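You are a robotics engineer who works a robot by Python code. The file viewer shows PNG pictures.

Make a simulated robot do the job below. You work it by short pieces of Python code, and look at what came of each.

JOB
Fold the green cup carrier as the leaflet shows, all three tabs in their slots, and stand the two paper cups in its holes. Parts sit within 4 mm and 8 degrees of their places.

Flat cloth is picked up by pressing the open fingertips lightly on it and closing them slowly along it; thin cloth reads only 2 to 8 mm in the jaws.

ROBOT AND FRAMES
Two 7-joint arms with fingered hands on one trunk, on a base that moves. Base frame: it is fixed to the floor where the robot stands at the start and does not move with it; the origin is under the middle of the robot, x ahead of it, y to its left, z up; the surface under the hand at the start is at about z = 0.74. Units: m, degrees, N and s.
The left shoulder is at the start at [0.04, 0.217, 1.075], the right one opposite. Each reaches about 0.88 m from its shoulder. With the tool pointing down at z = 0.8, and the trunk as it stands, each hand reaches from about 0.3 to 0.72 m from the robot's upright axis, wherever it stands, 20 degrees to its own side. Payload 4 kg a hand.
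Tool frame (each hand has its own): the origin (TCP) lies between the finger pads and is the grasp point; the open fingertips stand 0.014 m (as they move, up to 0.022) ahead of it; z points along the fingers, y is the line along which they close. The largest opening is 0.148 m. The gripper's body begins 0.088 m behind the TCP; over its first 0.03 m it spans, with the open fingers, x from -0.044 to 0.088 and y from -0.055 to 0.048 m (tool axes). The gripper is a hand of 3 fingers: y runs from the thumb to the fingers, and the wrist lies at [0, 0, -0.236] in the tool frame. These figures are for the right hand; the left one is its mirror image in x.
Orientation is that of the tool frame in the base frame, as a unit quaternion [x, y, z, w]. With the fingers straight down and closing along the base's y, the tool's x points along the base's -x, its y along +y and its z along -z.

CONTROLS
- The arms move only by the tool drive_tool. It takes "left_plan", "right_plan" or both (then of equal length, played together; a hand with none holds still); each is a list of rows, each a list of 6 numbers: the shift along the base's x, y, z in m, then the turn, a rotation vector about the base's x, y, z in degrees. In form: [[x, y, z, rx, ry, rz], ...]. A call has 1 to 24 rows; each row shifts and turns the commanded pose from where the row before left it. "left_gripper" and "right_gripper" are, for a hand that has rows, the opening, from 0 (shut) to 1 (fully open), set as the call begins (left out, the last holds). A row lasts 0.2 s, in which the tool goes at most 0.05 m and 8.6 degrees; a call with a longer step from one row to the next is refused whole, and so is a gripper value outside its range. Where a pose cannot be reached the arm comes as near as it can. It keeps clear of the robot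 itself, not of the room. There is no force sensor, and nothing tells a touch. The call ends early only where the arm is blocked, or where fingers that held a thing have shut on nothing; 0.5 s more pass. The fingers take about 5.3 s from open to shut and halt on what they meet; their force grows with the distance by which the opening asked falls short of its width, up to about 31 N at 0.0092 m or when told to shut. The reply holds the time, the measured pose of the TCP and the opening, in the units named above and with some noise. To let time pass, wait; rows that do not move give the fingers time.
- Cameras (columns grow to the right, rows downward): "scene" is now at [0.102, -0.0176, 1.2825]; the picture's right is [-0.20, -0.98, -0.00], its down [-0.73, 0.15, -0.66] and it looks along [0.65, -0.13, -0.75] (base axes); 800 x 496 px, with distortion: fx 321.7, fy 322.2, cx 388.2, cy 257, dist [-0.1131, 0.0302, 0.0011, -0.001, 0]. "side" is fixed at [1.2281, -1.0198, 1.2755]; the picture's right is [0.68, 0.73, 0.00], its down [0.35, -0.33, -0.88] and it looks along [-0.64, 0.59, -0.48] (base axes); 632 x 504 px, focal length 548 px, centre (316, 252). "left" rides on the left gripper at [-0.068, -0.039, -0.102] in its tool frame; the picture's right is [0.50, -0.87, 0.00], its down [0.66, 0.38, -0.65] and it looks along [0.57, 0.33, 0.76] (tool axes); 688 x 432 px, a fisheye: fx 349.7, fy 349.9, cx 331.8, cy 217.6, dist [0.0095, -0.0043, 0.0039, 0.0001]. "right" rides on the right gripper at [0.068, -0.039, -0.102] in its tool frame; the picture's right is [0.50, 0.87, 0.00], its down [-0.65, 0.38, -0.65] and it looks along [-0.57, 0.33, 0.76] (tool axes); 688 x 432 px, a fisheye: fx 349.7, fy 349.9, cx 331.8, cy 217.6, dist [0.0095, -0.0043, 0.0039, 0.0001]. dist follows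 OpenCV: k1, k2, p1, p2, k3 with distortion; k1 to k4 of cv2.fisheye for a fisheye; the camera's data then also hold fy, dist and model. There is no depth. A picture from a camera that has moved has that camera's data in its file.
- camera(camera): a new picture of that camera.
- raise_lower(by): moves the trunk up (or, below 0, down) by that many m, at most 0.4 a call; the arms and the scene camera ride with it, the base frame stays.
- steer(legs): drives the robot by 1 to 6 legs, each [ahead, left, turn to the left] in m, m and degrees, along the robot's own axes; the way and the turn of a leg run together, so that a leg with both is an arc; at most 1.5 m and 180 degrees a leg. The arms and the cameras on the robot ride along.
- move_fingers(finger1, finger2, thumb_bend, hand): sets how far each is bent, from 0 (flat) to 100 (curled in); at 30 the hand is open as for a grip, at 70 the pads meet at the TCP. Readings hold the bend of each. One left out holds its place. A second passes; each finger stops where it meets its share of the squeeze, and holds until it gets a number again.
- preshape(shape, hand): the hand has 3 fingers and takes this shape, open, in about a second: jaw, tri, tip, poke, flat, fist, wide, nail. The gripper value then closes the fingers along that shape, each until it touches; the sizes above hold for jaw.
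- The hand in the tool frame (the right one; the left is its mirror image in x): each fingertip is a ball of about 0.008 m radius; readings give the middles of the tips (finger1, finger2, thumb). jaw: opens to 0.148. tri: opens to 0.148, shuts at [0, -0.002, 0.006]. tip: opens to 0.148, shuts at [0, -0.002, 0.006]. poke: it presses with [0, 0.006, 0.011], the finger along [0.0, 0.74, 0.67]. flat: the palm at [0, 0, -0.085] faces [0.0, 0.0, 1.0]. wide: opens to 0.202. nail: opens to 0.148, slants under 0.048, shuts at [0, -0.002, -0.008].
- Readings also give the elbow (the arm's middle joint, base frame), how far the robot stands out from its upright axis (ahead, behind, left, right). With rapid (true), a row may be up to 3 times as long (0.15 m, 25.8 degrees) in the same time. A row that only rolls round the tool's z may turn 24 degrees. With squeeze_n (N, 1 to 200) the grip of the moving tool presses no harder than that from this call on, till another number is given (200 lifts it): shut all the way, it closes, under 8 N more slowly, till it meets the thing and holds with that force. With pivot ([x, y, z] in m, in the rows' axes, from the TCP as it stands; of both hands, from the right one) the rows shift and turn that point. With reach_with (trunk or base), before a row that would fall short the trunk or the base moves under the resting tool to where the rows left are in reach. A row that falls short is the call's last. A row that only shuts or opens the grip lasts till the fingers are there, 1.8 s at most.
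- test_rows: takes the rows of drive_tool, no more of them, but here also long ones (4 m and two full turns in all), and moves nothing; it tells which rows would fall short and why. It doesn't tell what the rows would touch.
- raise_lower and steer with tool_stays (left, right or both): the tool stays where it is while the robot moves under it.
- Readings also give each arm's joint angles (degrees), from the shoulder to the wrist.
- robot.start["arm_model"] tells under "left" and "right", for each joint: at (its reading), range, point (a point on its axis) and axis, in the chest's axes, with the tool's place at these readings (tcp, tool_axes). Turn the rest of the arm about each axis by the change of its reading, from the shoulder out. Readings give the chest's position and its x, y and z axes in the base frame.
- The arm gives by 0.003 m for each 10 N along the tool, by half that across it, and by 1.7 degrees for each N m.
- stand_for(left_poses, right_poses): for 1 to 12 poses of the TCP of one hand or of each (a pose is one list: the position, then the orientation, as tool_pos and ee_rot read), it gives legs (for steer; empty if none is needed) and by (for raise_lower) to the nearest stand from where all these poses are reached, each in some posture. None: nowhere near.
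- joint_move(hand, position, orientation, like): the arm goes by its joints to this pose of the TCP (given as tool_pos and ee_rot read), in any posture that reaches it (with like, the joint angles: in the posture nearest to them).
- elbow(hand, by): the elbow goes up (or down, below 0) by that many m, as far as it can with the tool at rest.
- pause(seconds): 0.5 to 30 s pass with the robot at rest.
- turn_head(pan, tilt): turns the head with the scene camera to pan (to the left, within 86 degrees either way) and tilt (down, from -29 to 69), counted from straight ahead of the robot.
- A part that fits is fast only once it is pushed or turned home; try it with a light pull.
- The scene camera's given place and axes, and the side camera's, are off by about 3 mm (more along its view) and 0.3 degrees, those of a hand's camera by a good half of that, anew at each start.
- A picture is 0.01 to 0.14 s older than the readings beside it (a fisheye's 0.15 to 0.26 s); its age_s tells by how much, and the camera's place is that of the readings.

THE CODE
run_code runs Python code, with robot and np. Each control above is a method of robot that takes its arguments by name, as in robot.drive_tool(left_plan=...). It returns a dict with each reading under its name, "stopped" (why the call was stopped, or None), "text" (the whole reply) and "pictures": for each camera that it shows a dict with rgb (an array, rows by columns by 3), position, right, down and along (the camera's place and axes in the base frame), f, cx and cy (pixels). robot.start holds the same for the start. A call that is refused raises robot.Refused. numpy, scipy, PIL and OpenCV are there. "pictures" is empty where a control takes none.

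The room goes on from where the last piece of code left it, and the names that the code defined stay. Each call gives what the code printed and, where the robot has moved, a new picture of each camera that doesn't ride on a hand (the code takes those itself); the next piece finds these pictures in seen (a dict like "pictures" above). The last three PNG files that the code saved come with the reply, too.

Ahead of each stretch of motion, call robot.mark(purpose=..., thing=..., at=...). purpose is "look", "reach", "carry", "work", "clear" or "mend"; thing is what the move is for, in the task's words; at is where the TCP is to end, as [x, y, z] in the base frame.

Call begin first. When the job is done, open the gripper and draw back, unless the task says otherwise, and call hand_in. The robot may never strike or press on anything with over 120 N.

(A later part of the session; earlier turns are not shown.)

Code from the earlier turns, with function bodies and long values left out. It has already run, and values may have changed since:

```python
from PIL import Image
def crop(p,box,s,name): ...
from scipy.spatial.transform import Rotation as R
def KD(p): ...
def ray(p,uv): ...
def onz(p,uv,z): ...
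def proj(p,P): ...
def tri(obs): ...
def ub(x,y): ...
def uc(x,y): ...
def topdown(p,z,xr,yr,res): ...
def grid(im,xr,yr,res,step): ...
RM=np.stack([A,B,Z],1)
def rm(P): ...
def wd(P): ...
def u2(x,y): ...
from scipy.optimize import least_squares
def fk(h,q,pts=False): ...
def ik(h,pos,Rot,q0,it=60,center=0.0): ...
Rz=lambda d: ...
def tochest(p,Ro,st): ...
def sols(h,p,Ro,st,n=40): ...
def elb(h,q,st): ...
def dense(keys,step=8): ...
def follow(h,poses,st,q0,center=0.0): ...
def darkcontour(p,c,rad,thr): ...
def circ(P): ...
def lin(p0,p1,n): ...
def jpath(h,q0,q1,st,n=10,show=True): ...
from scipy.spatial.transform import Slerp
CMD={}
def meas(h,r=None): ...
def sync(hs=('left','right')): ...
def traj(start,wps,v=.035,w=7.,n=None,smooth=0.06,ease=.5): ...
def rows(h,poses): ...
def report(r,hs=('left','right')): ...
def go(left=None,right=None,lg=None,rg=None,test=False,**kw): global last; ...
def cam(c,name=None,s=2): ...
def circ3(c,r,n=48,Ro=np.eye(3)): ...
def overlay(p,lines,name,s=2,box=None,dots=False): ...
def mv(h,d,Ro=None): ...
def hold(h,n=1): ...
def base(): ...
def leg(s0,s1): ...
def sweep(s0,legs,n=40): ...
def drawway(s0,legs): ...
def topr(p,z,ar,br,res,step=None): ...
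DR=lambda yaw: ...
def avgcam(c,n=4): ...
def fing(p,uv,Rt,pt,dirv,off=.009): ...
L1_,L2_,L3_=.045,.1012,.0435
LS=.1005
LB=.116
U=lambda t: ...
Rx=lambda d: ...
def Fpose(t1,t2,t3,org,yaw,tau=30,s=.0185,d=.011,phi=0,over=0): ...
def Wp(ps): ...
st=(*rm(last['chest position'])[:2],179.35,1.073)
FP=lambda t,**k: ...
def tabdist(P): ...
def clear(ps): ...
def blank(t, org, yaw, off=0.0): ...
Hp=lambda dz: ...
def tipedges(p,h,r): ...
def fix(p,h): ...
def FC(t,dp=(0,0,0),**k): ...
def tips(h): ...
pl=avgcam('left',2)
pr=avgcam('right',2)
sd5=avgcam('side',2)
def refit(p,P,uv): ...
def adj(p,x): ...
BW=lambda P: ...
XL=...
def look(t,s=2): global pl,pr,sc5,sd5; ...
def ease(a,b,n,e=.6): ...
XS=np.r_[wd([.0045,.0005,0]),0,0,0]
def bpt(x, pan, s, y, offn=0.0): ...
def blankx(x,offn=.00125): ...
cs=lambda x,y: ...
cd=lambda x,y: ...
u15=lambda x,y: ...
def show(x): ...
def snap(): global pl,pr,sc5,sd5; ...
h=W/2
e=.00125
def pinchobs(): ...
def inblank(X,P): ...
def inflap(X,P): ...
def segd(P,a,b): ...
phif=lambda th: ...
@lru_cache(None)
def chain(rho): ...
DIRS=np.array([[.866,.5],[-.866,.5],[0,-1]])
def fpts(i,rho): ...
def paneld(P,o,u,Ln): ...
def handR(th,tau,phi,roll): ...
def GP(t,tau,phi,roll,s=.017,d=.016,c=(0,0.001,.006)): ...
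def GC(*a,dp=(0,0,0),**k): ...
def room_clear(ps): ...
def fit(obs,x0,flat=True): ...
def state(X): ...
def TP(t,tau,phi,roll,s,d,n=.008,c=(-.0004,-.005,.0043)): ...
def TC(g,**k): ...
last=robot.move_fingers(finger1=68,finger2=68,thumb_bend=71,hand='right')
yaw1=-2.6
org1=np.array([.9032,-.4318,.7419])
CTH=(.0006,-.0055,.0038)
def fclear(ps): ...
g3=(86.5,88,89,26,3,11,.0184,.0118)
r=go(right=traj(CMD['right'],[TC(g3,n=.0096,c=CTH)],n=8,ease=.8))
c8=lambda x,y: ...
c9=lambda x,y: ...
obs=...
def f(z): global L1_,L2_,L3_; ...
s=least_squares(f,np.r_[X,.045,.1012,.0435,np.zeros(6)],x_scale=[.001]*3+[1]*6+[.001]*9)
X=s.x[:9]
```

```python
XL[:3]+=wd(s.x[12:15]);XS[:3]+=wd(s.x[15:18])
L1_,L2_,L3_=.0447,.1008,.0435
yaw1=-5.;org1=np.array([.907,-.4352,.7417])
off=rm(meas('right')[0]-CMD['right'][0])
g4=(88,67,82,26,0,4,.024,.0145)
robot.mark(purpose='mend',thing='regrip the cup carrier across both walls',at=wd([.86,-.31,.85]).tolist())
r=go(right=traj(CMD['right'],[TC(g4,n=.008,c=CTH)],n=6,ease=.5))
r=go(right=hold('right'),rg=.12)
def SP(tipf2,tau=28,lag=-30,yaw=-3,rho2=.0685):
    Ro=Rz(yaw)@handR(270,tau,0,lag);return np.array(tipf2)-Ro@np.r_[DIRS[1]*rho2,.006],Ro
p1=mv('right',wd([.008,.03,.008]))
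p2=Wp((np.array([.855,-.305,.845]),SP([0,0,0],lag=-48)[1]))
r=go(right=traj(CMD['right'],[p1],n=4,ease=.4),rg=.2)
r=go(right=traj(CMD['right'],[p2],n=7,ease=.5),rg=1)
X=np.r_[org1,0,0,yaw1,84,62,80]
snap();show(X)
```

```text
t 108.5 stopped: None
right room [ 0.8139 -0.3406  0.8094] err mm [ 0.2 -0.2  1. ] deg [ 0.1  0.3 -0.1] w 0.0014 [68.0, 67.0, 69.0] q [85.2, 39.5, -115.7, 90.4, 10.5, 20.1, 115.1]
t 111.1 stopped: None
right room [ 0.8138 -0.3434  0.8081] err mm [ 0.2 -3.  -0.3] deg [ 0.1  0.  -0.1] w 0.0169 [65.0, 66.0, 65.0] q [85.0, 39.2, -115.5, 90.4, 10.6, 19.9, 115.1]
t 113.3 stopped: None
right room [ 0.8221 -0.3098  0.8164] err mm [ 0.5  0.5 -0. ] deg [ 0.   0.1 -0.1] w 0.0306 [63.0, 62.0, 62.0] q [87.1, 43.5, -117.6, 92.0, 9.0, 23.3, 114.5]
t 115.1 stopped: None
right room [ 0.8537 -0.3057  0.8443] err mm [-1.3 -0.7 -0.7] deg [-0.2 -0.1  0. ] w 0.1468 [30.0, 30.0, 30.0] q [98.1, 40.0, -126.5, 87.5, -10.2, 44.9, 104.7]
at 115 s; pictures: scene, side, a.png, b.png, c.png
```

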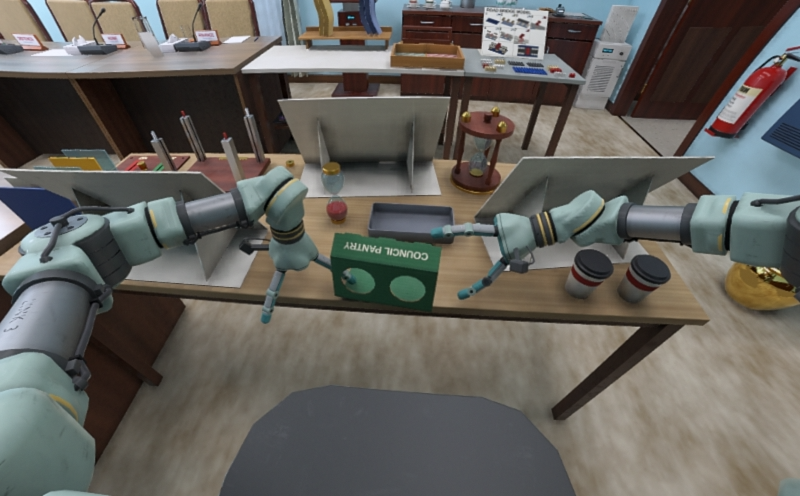

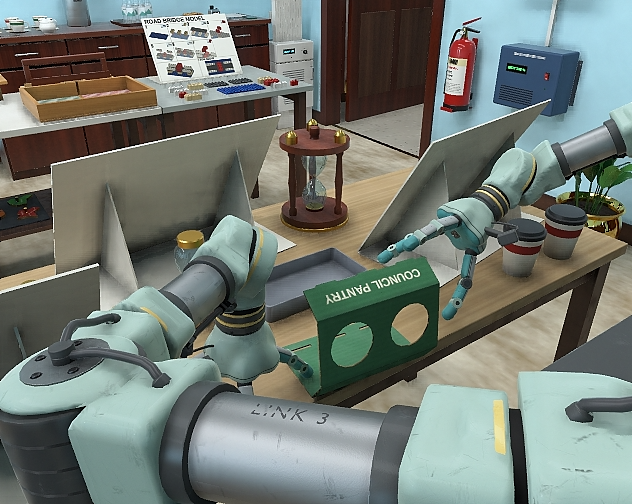

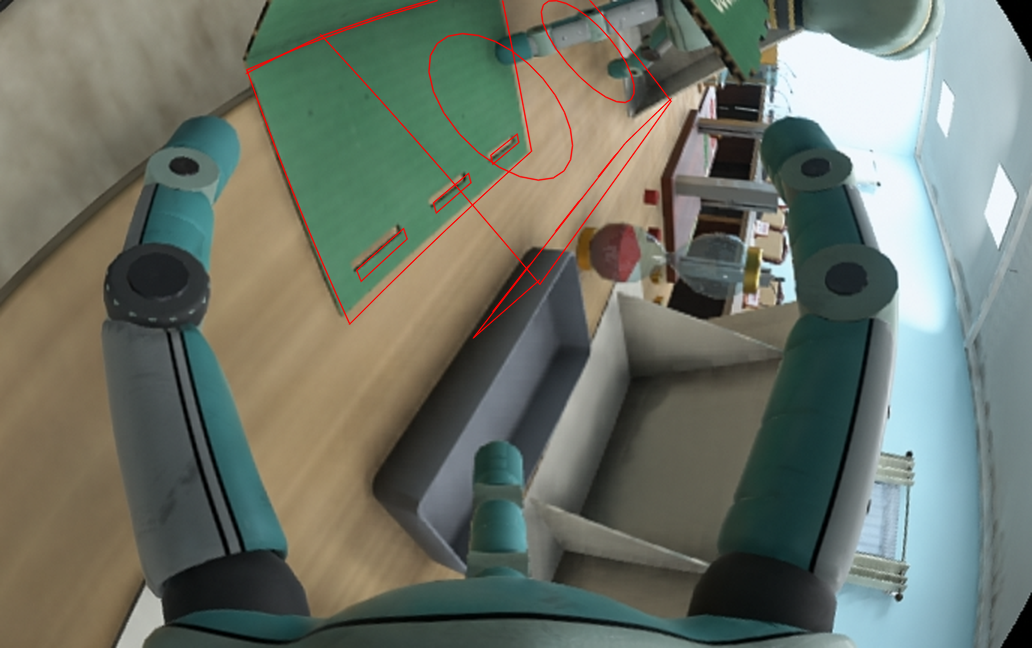

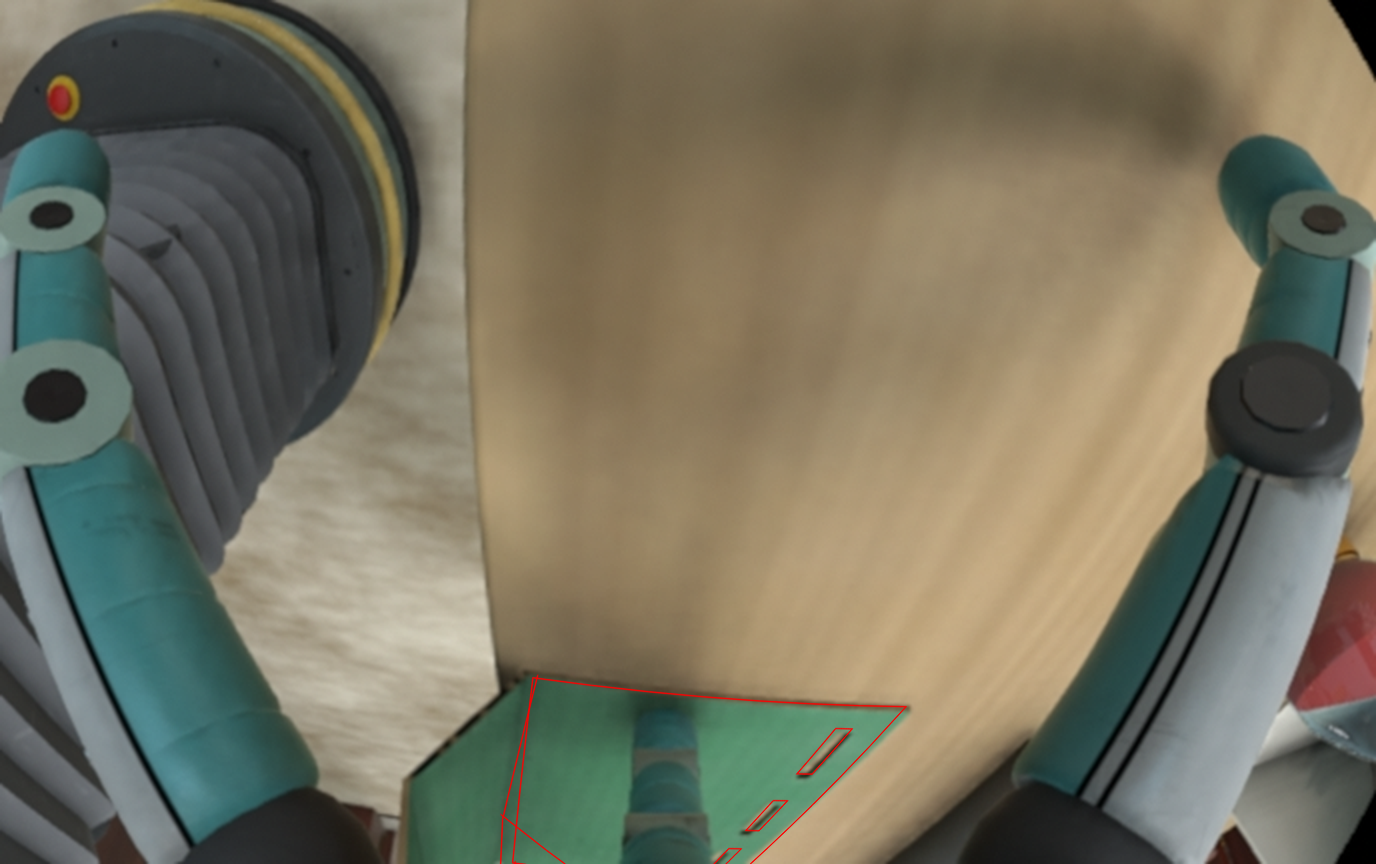

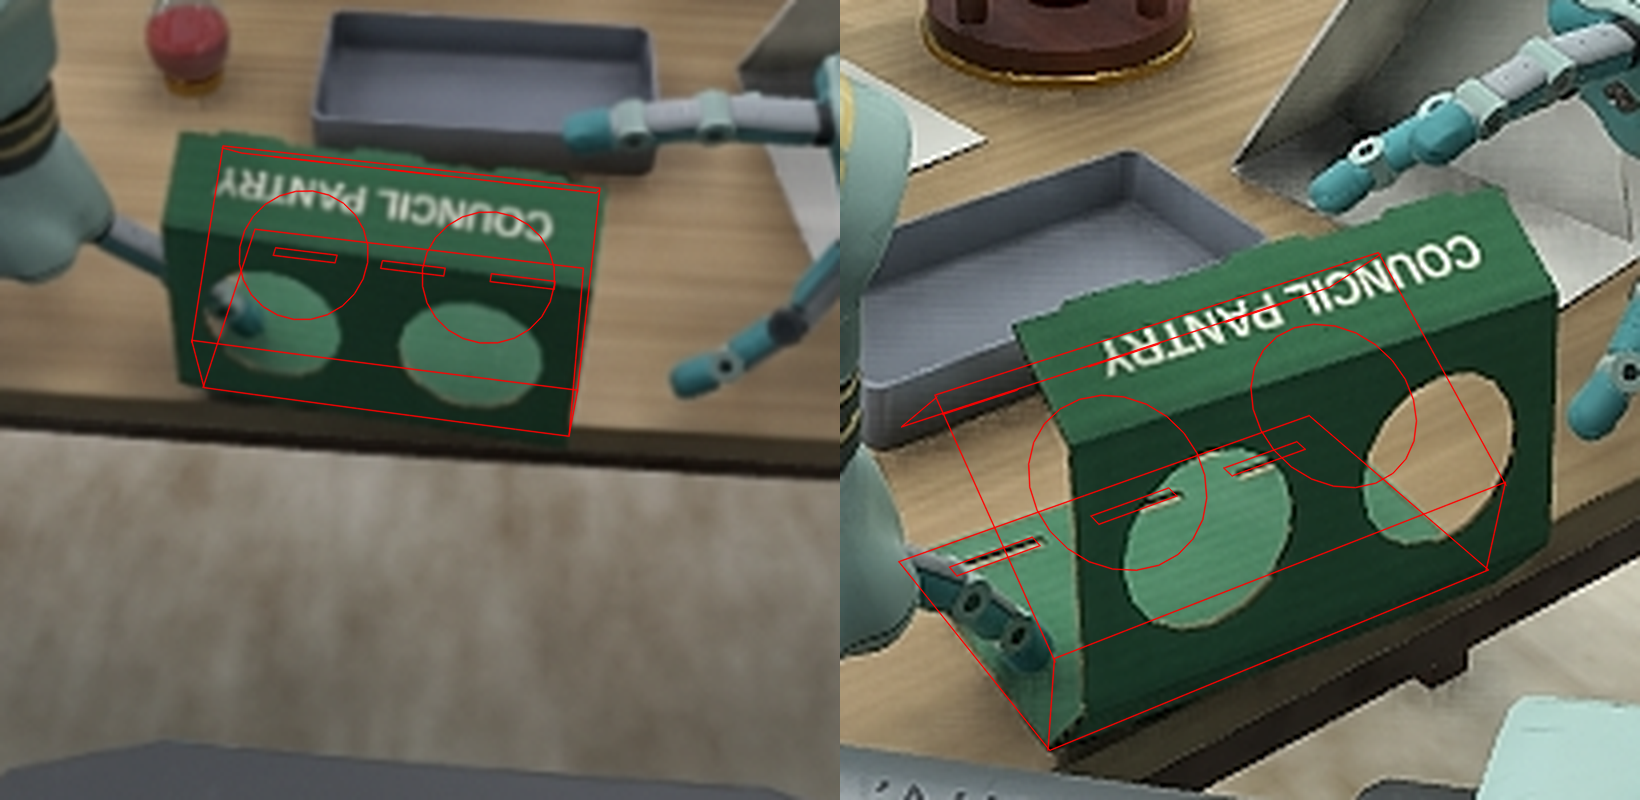

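```python
obs=[(sd5,(0,0,-h,-e),cd(1050,750)),(sd5,(2,0,h,-e),cd(1551,541)),(sd5,(2,0,-h,-e),cd(1085,712)),(sd5,(0,-LS,-.0623,e),cd(996,555)),
(sd5,(2,L2_,-h,-e),cd(1070,446)),(sd5,(2,L2_,h,-e),cd(1558,292)),(sd5,(3,L3_,-h,-e),cd(1012,323)),(sd5,(3,L3_,h,-e),cd(1500,187)),(sd5,(2,L2_/2,-.0462,-e),cd(1209,538)),(sd5,(2,L2_/2,.0462,-e),cd(1441,458)),
(pl,(0,-LB,-h,e),u2(908,709)),(pl,(0,0,-h,0),u2(527,676)),(pl,(0,-LS,-.0623,e),u2(825,755)),(pl,(1,L1_,-h,0),u2(408,779)),
(pr,(3,L3_,h,0),u15(747,80)),(pr,(0,0,h,0),u15(248,62)),(pr,(0,-LB,h,e),u15(343,314))]
X=fit(obs,np.r_[org1,0,0,yaw1,48,53,62]);Xr=X.copy()
def allpts(ps,rhos):return [ps[0]+fpts(i,rhos[i])@ps[1].T for i in range(3)]
def gaps(X,ps,rhos):
    out=[];th=np.cumsum(X[6:9]);o=[np.zeros(3),L1_*U(th[0]),L1_*U(th[0])+L2_*U(th[1])]
    for P in allpts(ps,rhos):
        Q=inblank(X,P);D=np.array([paneld(Q,o[k],U(th[k]),(L1_,L2_,L3_)[k]) for k in range(3)])-.00925
        k,j=np.unravel_index(D.argmin(),D.shape);out.append('%5.1f(p%d,pt%d,tip %4.1f, link %4.1f)'%(D.min()*1000,k+1,j,D[:,-1].min()*1000,D[:,:24].min()*1000))
    return ' '.join(out)
def straddle(X,s,rhos,tau=48,lam=11,y=.06,ht=.033,beta=None,nf=.0085):
    Rb=Rz(X[5]);f2=bpt(X,3,s,y,-nf);tt=bpt(X,1,ht,y,-.009)
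    tp=np.c_[DIRS*np.array(rhos)[:,None],[.006]*3]
    if beta is None:
        v=handR(270,tau,0,-lam)@(tp[2]-tp[1]);w=Rb.T@(tt-f2);beta=np.degrees(np.arctan2(w[2],w[0])-np.arctan2(v[2],v[0]))
    Ro=Rb@handR(270+beta,tau,0,-lam);return (f2-Ro@tp[1],Ro),beta
mk=lambda t,yaw=None:np.r_[org1 if yaw is None else np.r_[(Hc-Rz(yaw)@Hb)[:2],org1[2]],0,0,yaw1 if yaw is None else yaw,t]
org1=np.r_[X[:2],.7417];yaw1=X[5];Hc=tips('left')[1];Hb=inblank(mk(X[6:9]),Hc);print(Hb)
RO=(.016,.082,.082);RC=(.016,.060,.080)
psA,bA=straddle(mk((84,70,76),-4),.032,RO);print(bA)
seq=[(mk(X[6:9]),.038,RO,bA),(mk((66,61,68),-4.5),.035,RO,bA),(mk((84,70,76),-4),.032,RO,None),(mk((84,68,96),-4),.031,RC,None),(mk((93,84,96),-2),.031,RC,None),(mk((92,88,92),-2),.031,RC,None)]
q=np.array(last['right_joint angles']);tt=[]
for x,s_,rh,b in seq:
    ps,b=straddle(x,s_,rh,beta=b);q,er=ik('right',*tochest(*ps,st),q);tt.append(Wp(ps))
    print(x[6:].round(),round(b),ps[0],gaps(x,ps,rh),'f1',inblank(x,allpts(ps,rh)[0][-1]),'th',inblank(x,allpts(ps,rh)[2][-1]),q.round(),round(er,4))
go(right=tt,test=True)
```

```text
fit [ 0.9088 -0.4374  0.7423 -0.5817 -0.1719 -6.2485 54.9988 40.7033 54.2728] res mm [-2.1  1.4 -1.3  0.4 -0.4  1.8 -0.1 -0.1  0.5  0.1  1.3 -0.3  0.3  0.1 -1.  -0.7  0.8  0.4  0.1  0.4 -0.7  0.4  1.8 -0.4 -1.3 -0.   2.8  0.   0.3
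  0.8 -1.3 -1.5  0.5  1.3]
[-0.0413 -0.078   0.0056]
-29.712122972722767
[55. 41. 54.] -30 [ 0.9668 -0.4256  0.9182]  51.9(p2,pt35,tip 51.9, link 73.1)  -0.7(p3,pt35,tip -0.7, link 18.9)  92.2(p2,pt35,tip 92.2, link 95.7) f1 [0.0547 0.0028 0.184 ] th [0.1189 0.0256 0.1236] [ 123.   21. -131.  136.   30.  -41.  155.] 0.0
[66. 61. 68.] -30 [ 0.8989 -0.4172  0.8754]  28.0(p2,pt35,tip 28.0, link 47.0)  -0.7(p3,pt35,tip -0.7, link  9.6)  43.0(p2,pt35,tip 43.0, link 55.3) f1 [-0.0107  0.0028  0.1412] th [0.0535 0.0256 0.0808] [ 115.   22. -134.  121.   22.  -27.  145.] 0.0
[84. 70. 76.] -30 [ 0.8637 -0.4145  0.8245]  10.0(p2,pt35,tip 10.0, link 32.2)  -3.4(p3,pt18,tip -0.8, link -3.4)   6.3(p1,pt27,tip  6.5, link  7.2) f1 [-0.0453  0.0028  0.0903] th [0.019  0.0256 0.0299] [ 107.   22. -134.  111.   16.  -21.  142.] 0.0001
[84. 68. 96.] -26 [ 0.8549 -0.4015  0.8218]   0.5(p2,pt35,tip  0.5, link 22.3)  -0.8(p3,pt35,tip -0.8, link  1.1)  -1.8(p1,pt35,tip -1.8, link  1.4) f1 [-0.0554  0.0151  0.0875] th [0.0109 0.0377 0.0323] [ 108.   22. -136.  108.   16.  -13.  140.] 0.0
[93. 84. 96.] -2 [ 0.8352 -0.4011  0.7933]  -0.2(p2,pt35,tip -0.2, link 21.6)  -0.8(p3,pt35,tip -0.8, link  0.4)  -1.0(p1,pt27,tip  1.3, link  0.0) f1 [-0.074   0.0151  0.0575] th [0.0088 0.0377 0.0336] [ 107.   12. -147.   83.    8.   31.  146.] 0.0002
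[92. 88. 92.] 0 [ 0.8339 -0.4011  0.7898]  -0.1(p2,pt35,tip -0.1, link 21.8)  -0.8(p3,pt35,tip -0.8, link  2.2)  -3.0(p1,pt27,tip  0.1, link -1.8) f1 [-0.0756  0.0151  0.0538] th [0.0081 0.0377 0.0333] [ 106.   11. -147.   80.    6.   35.  148.] 0.0002
every row is in reach
right fingertips at the last pose, as now bent (base frame): [[0.736, -0.566, 0.838], [0.726, -0.46, 0.744], [0.853, -0.516, 0.775]]
at 115 s; pictures: scene, side
```

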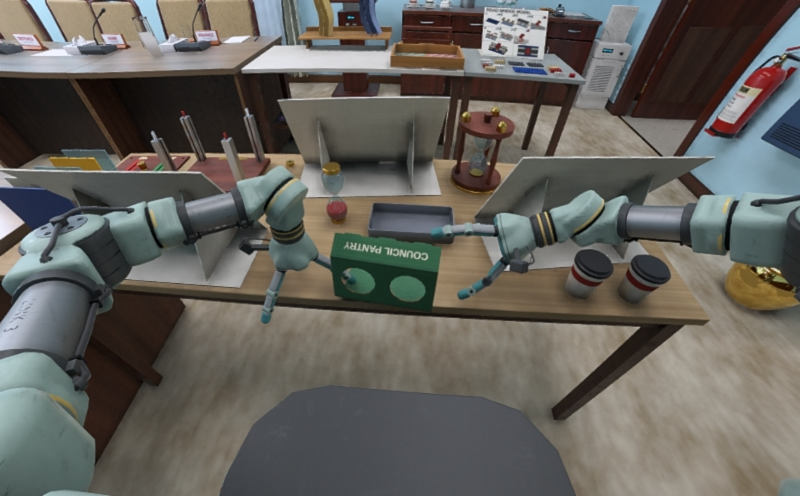

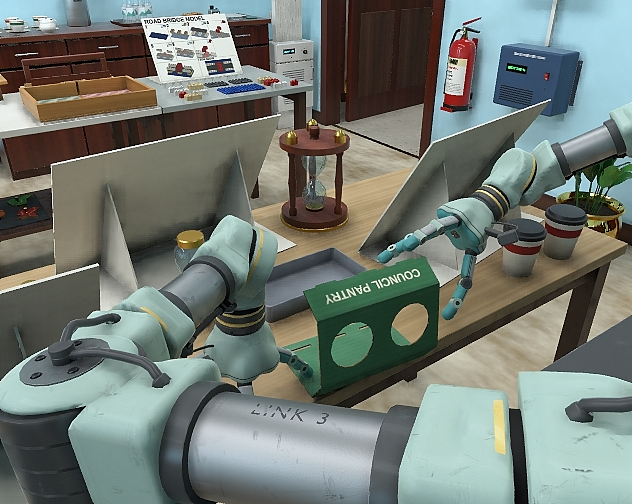

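```python
from scipy.optimize import fsolve
rest=Xr[6:9]
def qs_state(top,s,dirdeg):
    def f(v):
        t=v[:3];th=np.cumsum(t);o=[np.zeros(3),L1_*U(th[0]),L1_*U(th[0])+L2_*U(th[1])];P=o[2]+s*U(th[2]);F=v[3]*U(dirdeg)
        return [t[k]-rest[k]-((P-o[k])[0]*F[2]-(P-o[k])[2]*F[0]) for k in range(3)]+[th[1]-top]
    return fsolve(f,[*rest+5,100])[:3]
RO=(.016,.080,.086)
tops=[96.5,103,112,122,134,146]
sts=[(qs_state(tp,s_,dd),s_,yw) for tp,s_,dd,yw in zip(tops,np.linspace(.037,.031,6),[245,250,257,264,269,271],np.linspace(yaw1,-5,6))]
psA,bA=straddle(mk(sts[-1][0],-5),.031,RO);print(bA)
down=[];q=np.array(last['right_joint angles'])
for (t,s_,yw),b in zip(sts,np.linspace(-24,bA+4,6)):
    x=mk(t,yw);ps,_=straddle(x,s_,RO,beta=b);down.append(ps);q,er=ik('right',*tochest(*ps,st),q)
    print(t.round(),ps[0],gaps(x,ps,RO),q.round(),'f2',allpts(ps,RO)[1][-1])
pre=(down[0][0]+[.006,0,.014],down[0][1])
Rmid=Slerp([0,1],R.from_matrix([CMD['right'][1],RM@pre[1]]))(.4).as_matrix()
app=traj(CMD['right'],[(wd([.90,-.315,.945]),Rmid),Wp((pre[0]+[0,.03,.02],pre[1])),Wp(pre)],v=.022,smooth=.05)
for a in app[::2]:print(rm(a[0]),gaps(mk(rest),(rm(a[0]),RM.T@a[1]),RO))
go(right=app[1::2]+[Wp(p) for p in down]+tt[-2:],test=True)
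```

```text
-39.54598563420631
[55. 41. 54.] [ 0.9625 -0.424   0.9237]  54.0(p2,pt35,tip 54.0, link 75.1)  -0.7(p3,pt35,tip -0.7, link 18.3)  98.0(p2,pt25,tip 98.4, link 98.0) [ 127.   20. -135.  133.   28.  -28.  156.] f2 [ 0.9011 -0.3762  0.904 ]
[58. 45. 56.] [ 0.9476 -0.422   0.9158]  47.6(p3,pt35,tip 47.6, link 68.7)  -0.7(p3,pt35,tip -0.7, link 17.7)  90.7(p2,pt35,tip 90.7, link 93.1) [ 125.   21. -135.  131.   26.  -29.  154.] f2 [ 0.8853 -0.3744  0.8989]
[63. 49. 58.] [ 0.9278 -0.4197  0.9037]  40.0(p2,pt35,tip 40.0, link 60.8)  -0.7(p3,pt35,tip -0.7, link 16.1)  76.2(p2,pt35,tip 76.2, link 82.2) [ 122.   21. -135.  128.   24.  -30.  153.] f2 [ 0.8647 -0.3723  0.8895]
[67. 55. 59.] [ 0.9081 -0.4175  0.8877]  33.3(p2,pt35,tip 33.3, link 53.3)  -0.7(p3,pt35,tip -0.7, link 13.5)  55.6(p2,pt35,tip 55.6, link 65.4) [ 118.   21. -135.  125.   20.  -30.  151.] f2 [ 0.8442 -0.3703  0.8762]
[73. 61. 60.] [ 0.8876 -0.4155  0.8659]  26.6(p2,pt35,tip 26.6, link 46.9)  -0.7(p3,pt35,tip -0.7, link  9.5)  26.9(p1,pt35,tip 26.9, link 40.3) [ 114.   22. -135.  121.   16.  -31.  150.] f2 [ 0.8232 -0.3685  0.8571]
[79. 67. 61.] [ 0.8712 -0.4139  0.8415]  17.0(p2,pt35,tip 17.0, link 39.0)  -0.7(p3,pt35,tip -0.7, link  5.1)   4.5(p1,pt33,tip  4.9, link 11.5) [ 108.   22. -135.  117.   12.  -32.  148.] f2 [ 0.8062 -0.3673  0.8355]
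[ 0.8591 -0.3059  0.8541]  33.5(p3,pt23,tip 44.6, link 33.5) 124.0(p3,pt7,tip 129.8, link 124.0)  56.7(p2,pt35,tip 56.7, link 71.5)
[ 0.8706 -0.3085  0.8797]  20.4(p3,pt30,tip 22.2, link 22.6) 108.5(p3,pt20,tip 110.1, link 108.5)  48.0(p2,pt35,tip 48.0, link 62.5)
[ 0.8855 -0.3118  0.9127]  18.9(p3,pt35,tip 18.9, link 38.5)  90.2(p3,pt35,tip 90.2, link 92.8)  42.5(p2,pt35,tip 42.5, link 55.7)
[ 0.904  -0.3208  0.9434]  43.9(p3,pt35,tip 43.9, link 66.3)  74.2(p3,pt35,tip 74.2, link 81.9)  43.6(p2,pt35,tip 43.6, link 57.7)
[ 0.9304 -0.3501  0.9506]  58.9(p3,pt35,tip 58.9, link 80.5)  43.9(p3,pt35,tip 43.9, link 55.1)  58.5(p2,pt35,tip 58.5, link 65.6)
[ 0.9556 -0.3794  0.9551]  75.2(p3,pt35,tip 75.2, link 96.5)  26.3(p3,pt35,tip 26.3, link 43.7)  89.1(p2,pt35,tip 89.1, link 93.1)
[ 0.9679 -0.405   0.9497]  77.2(p3,pt35,tip 77.2, link 98.4)  22.5(p3,pt35,tip 22.5, link 41.2) 103.6(p2,pt35,tip 103.6, link 106.6)
[ 0.9685 -0.424   0.9377]  68.1(p2,pt35,tip 68.1, link 89.4)  12.9(p3,pt35,tip 12.9, link 32.0) 104.3(p2,pt33,tip 104.3, link 105.3)
every row is in reach
right fingertips at the last pose, as now bent (base frame): [[0.736, -0.566, 0.838], [0.726, -0.46, 0.744], [0.853, -0.516, 0.775]]
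at 115 s; pictures: scene, side
```

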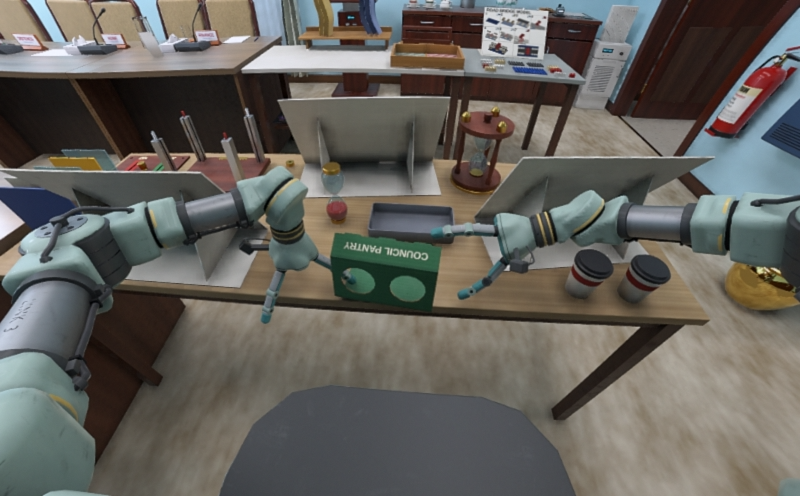

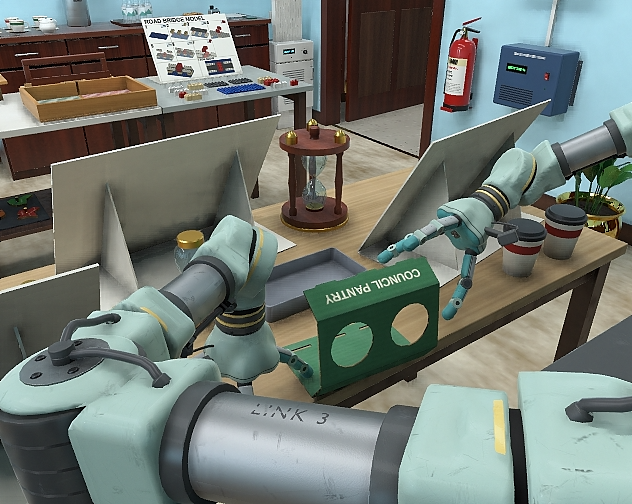

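```python
robot.mark(purpose='mend',thing='fingertip onto the tab flap again',at=wd(down[0][0]).tolist())
last=robot.move_fingers(finger1=66,finger2=31,thumb_bend=26,hand='right')
r=go(right=app,squeeze_n=14);print(r['right_fingertips'],rm(r['right_elbow']),r['chest position']);report(r,['left'])
for P in tips('right'):print(inflap(X,P))
snap();show(X)
```

```text
t 120.1 stopped: None
right room [ 0.9691 -0.4262  0.9375] err mm [ 0.6 -2.2 -0.2] deg [ 0.1 -0.1  0.3] w 0.0851 [66.0, 31.0, 30.0] q [127.4, 22.7, -129.9, 134.1, 40.1, -30.3, 146.2]
[[0.0138, 0.0071, 0.0059], [-0.0689, 0.0401, 0.0064], [-0.0002, -0.0913, 0.0042]] [ 1.0762 -0.0498  1.2665] [1.3283, -0.5768, 1.0722]
t 120.1 stopped: None
left room [ 0.8704 -0.6192  0.7398] err mm [-2.6  1.7  4.5] deg [ 2.   0.5 -0.2] w 0.2005 [4.0, 5.0, 0.0] q [77.1, 40.2, -87.3, 93.8, -134.8, 104.4, 58.6]
[-0.004   0.0949 -0.0774]
[ 0.0393  0.0397 -0.0226]
[-0.0993  0.0685 -0.0668]
at 120 s; pictures: scene, side, a.png, b.png, c.png
```

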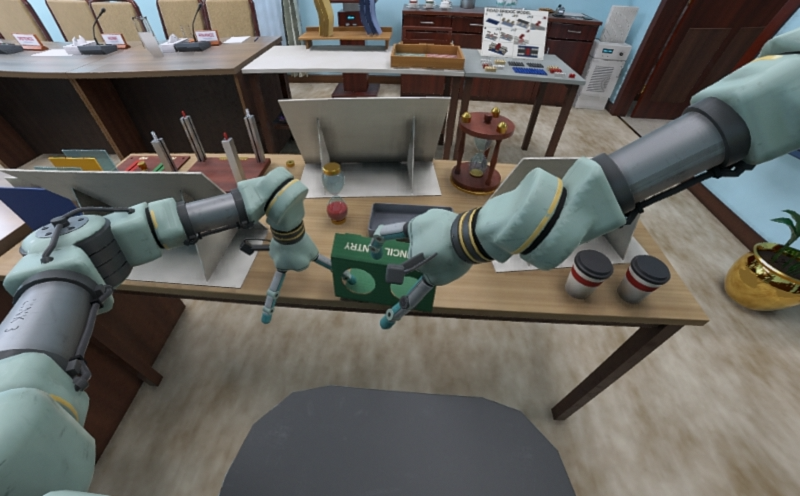

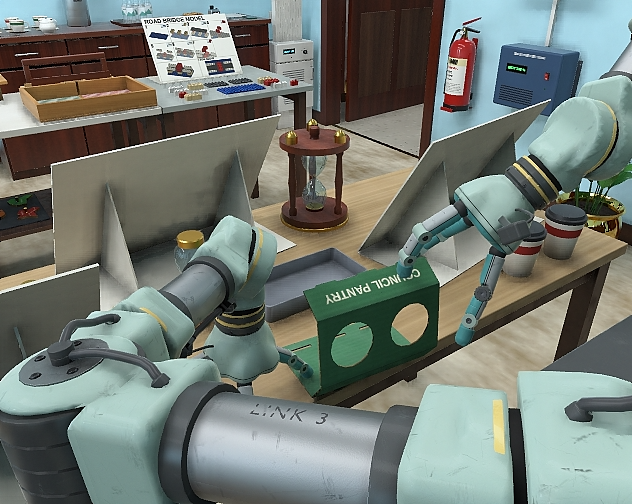

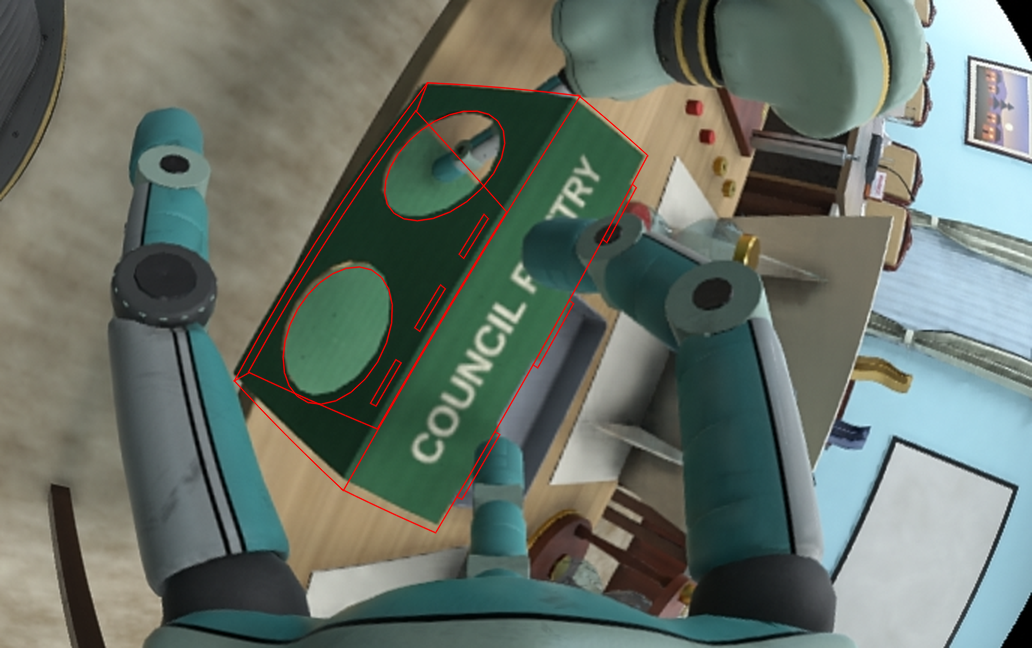

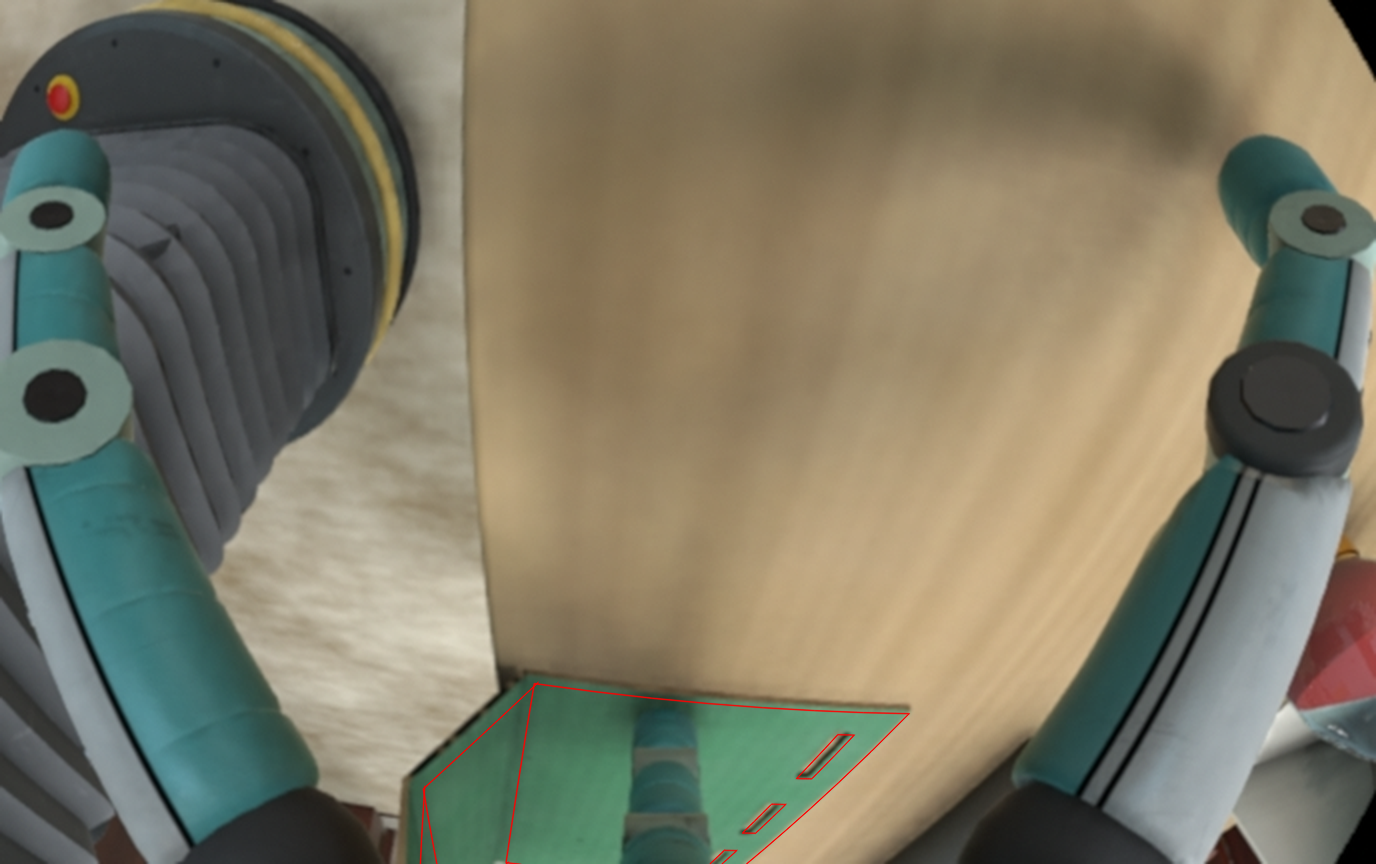

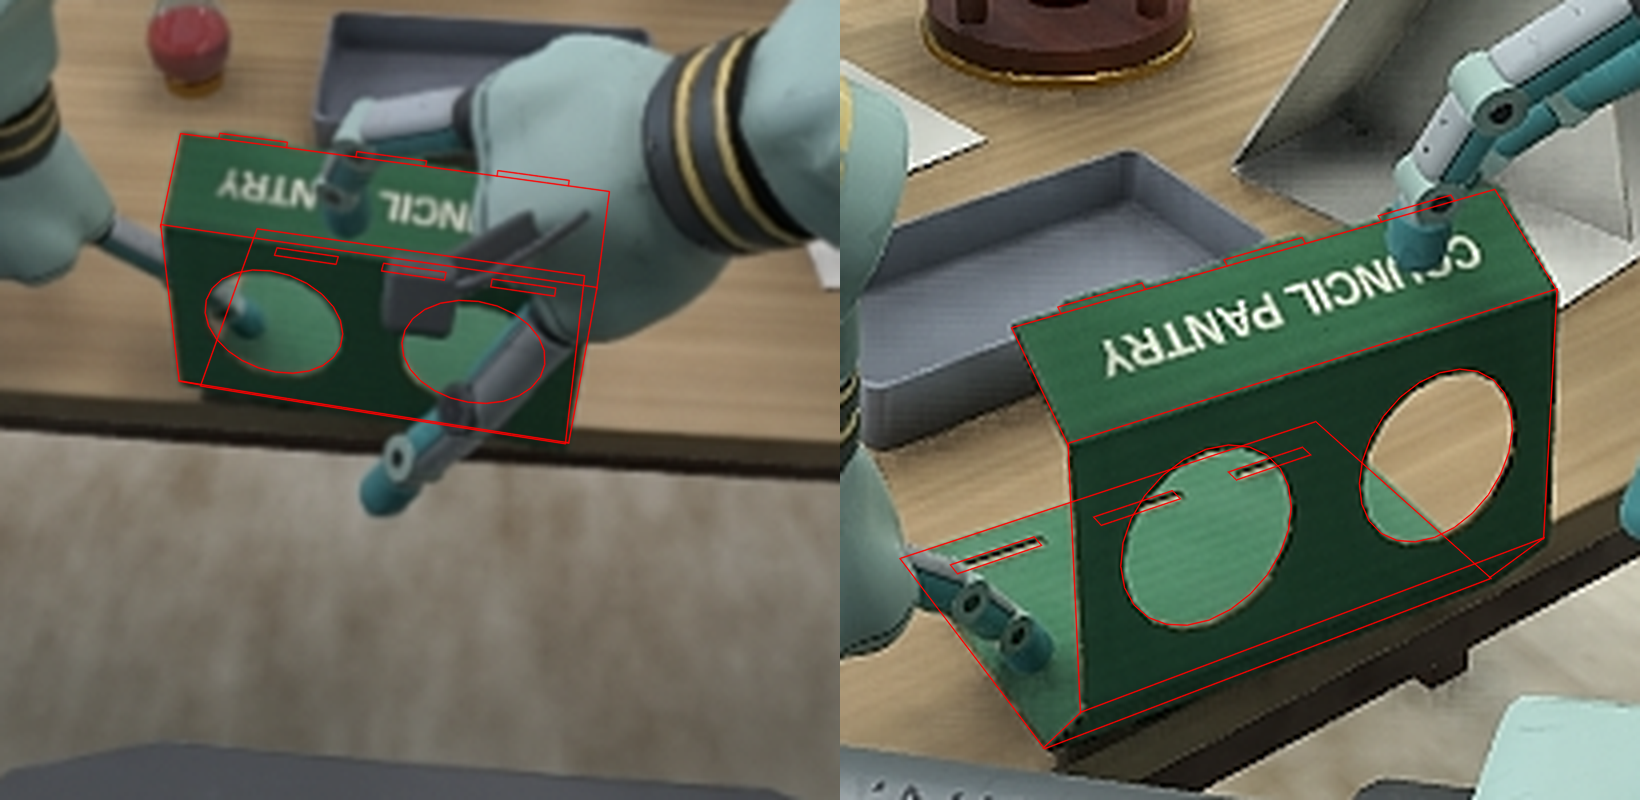

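```python
import time
snap(); show(X)
print(X)
for p in down: print(np.round(p[0],4), np.round(p[1][:,2],3), np.round(p[1][:,1],3))
print(psA)
print(tt)
import inspect
```

```text
[ 0.9088 -0.4374  0.7423 -0.5817 -0.1719 -6.2485 54.9988 40.7033 54.2728]
[ 0.9625 -0.424   0.9237] [-0.373 -0.632 -0.679] [-0.855 -0.049  0.516]
[ 0.9476 -0.422   0.9158] [-0.397 -0.631 -0.666] [-0.834 -0.055  0.55 ]
[ 0.9278 -0.4197  0.9037] [-0.421 -0.63  -0.652] [-0.811 -0.061  0.582]
[ 0.9081 -0.4175  0.8877] [-0.444 -0.629 -0.637] [-0.786 -0.067  0.614]
[ 0.8876 -0.4155  0.8659] [-0.467 -0.629 -0.622] [-0.761 -0.072  0.645]
[ 0.8712 -0.4139  0.8415] [-0.489 -0.629 -0.605] [-0.734 -0.078  0.675]
(array([ 0.8714, -0.414 ,  0.8367]), array([[ 0.4996, -0.6854, -0.5297],
       [-0.776 , -0.0824, -0.6253],
       [ 0.385 ,  0.7235, -0.573 ]]))
[(array([ 0.9011, -0.5513,  0.9182]), array([[ 0.3009, -0.8002, -0.5188],
       [-0.8264,  0.0526, -0.5606],
       [ 0.4759,  0.5974, -0.6454]])), (array([ 0.8349, -0.5339,  0.8754]), array([[ 0.326 , -0.8014, -0.5014],
       [-0.8168,  0.0282, -0.5762],
       [ 0.4759,  0.5974, -0.6454]])), (array([ 0.8003, -0.5265,  0.8245]), array([[ 0.3331, -0.8016, -0.4964],
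       [-0.814 ,  0.0212, -0.5805],
       [ 0.4759,  0.5974, -0.6454]])), (array([ 0.7934, -0.5124,  0.8218]), array([[ 0.3031, -0.8367, -0.4562],
       [-0.8077,  0.0285, -0.5889],
       [ 0.5057,  0.5469, -0.6672]])), (array([ 0.774 , -0.5094,  0.7933]), array([[ 0.0922, -0.9853, -0.1436],
       [-0.7558,  0.0246, -0.6543],
       [ 0.6482,  0.1689, -0.7425]])), (array([ 0.7727, -0.5092,  0.7898]), array([[ 0.0659, -0.9913, -0.1136],
       [-0.7513,  0.0256, -0.6594],
       [ 0.6566,  0.1288, -0.7431]]))]
<lambda> (t, yaw=None)
at 120 s; pictures: a.png, b.png, c.png
```

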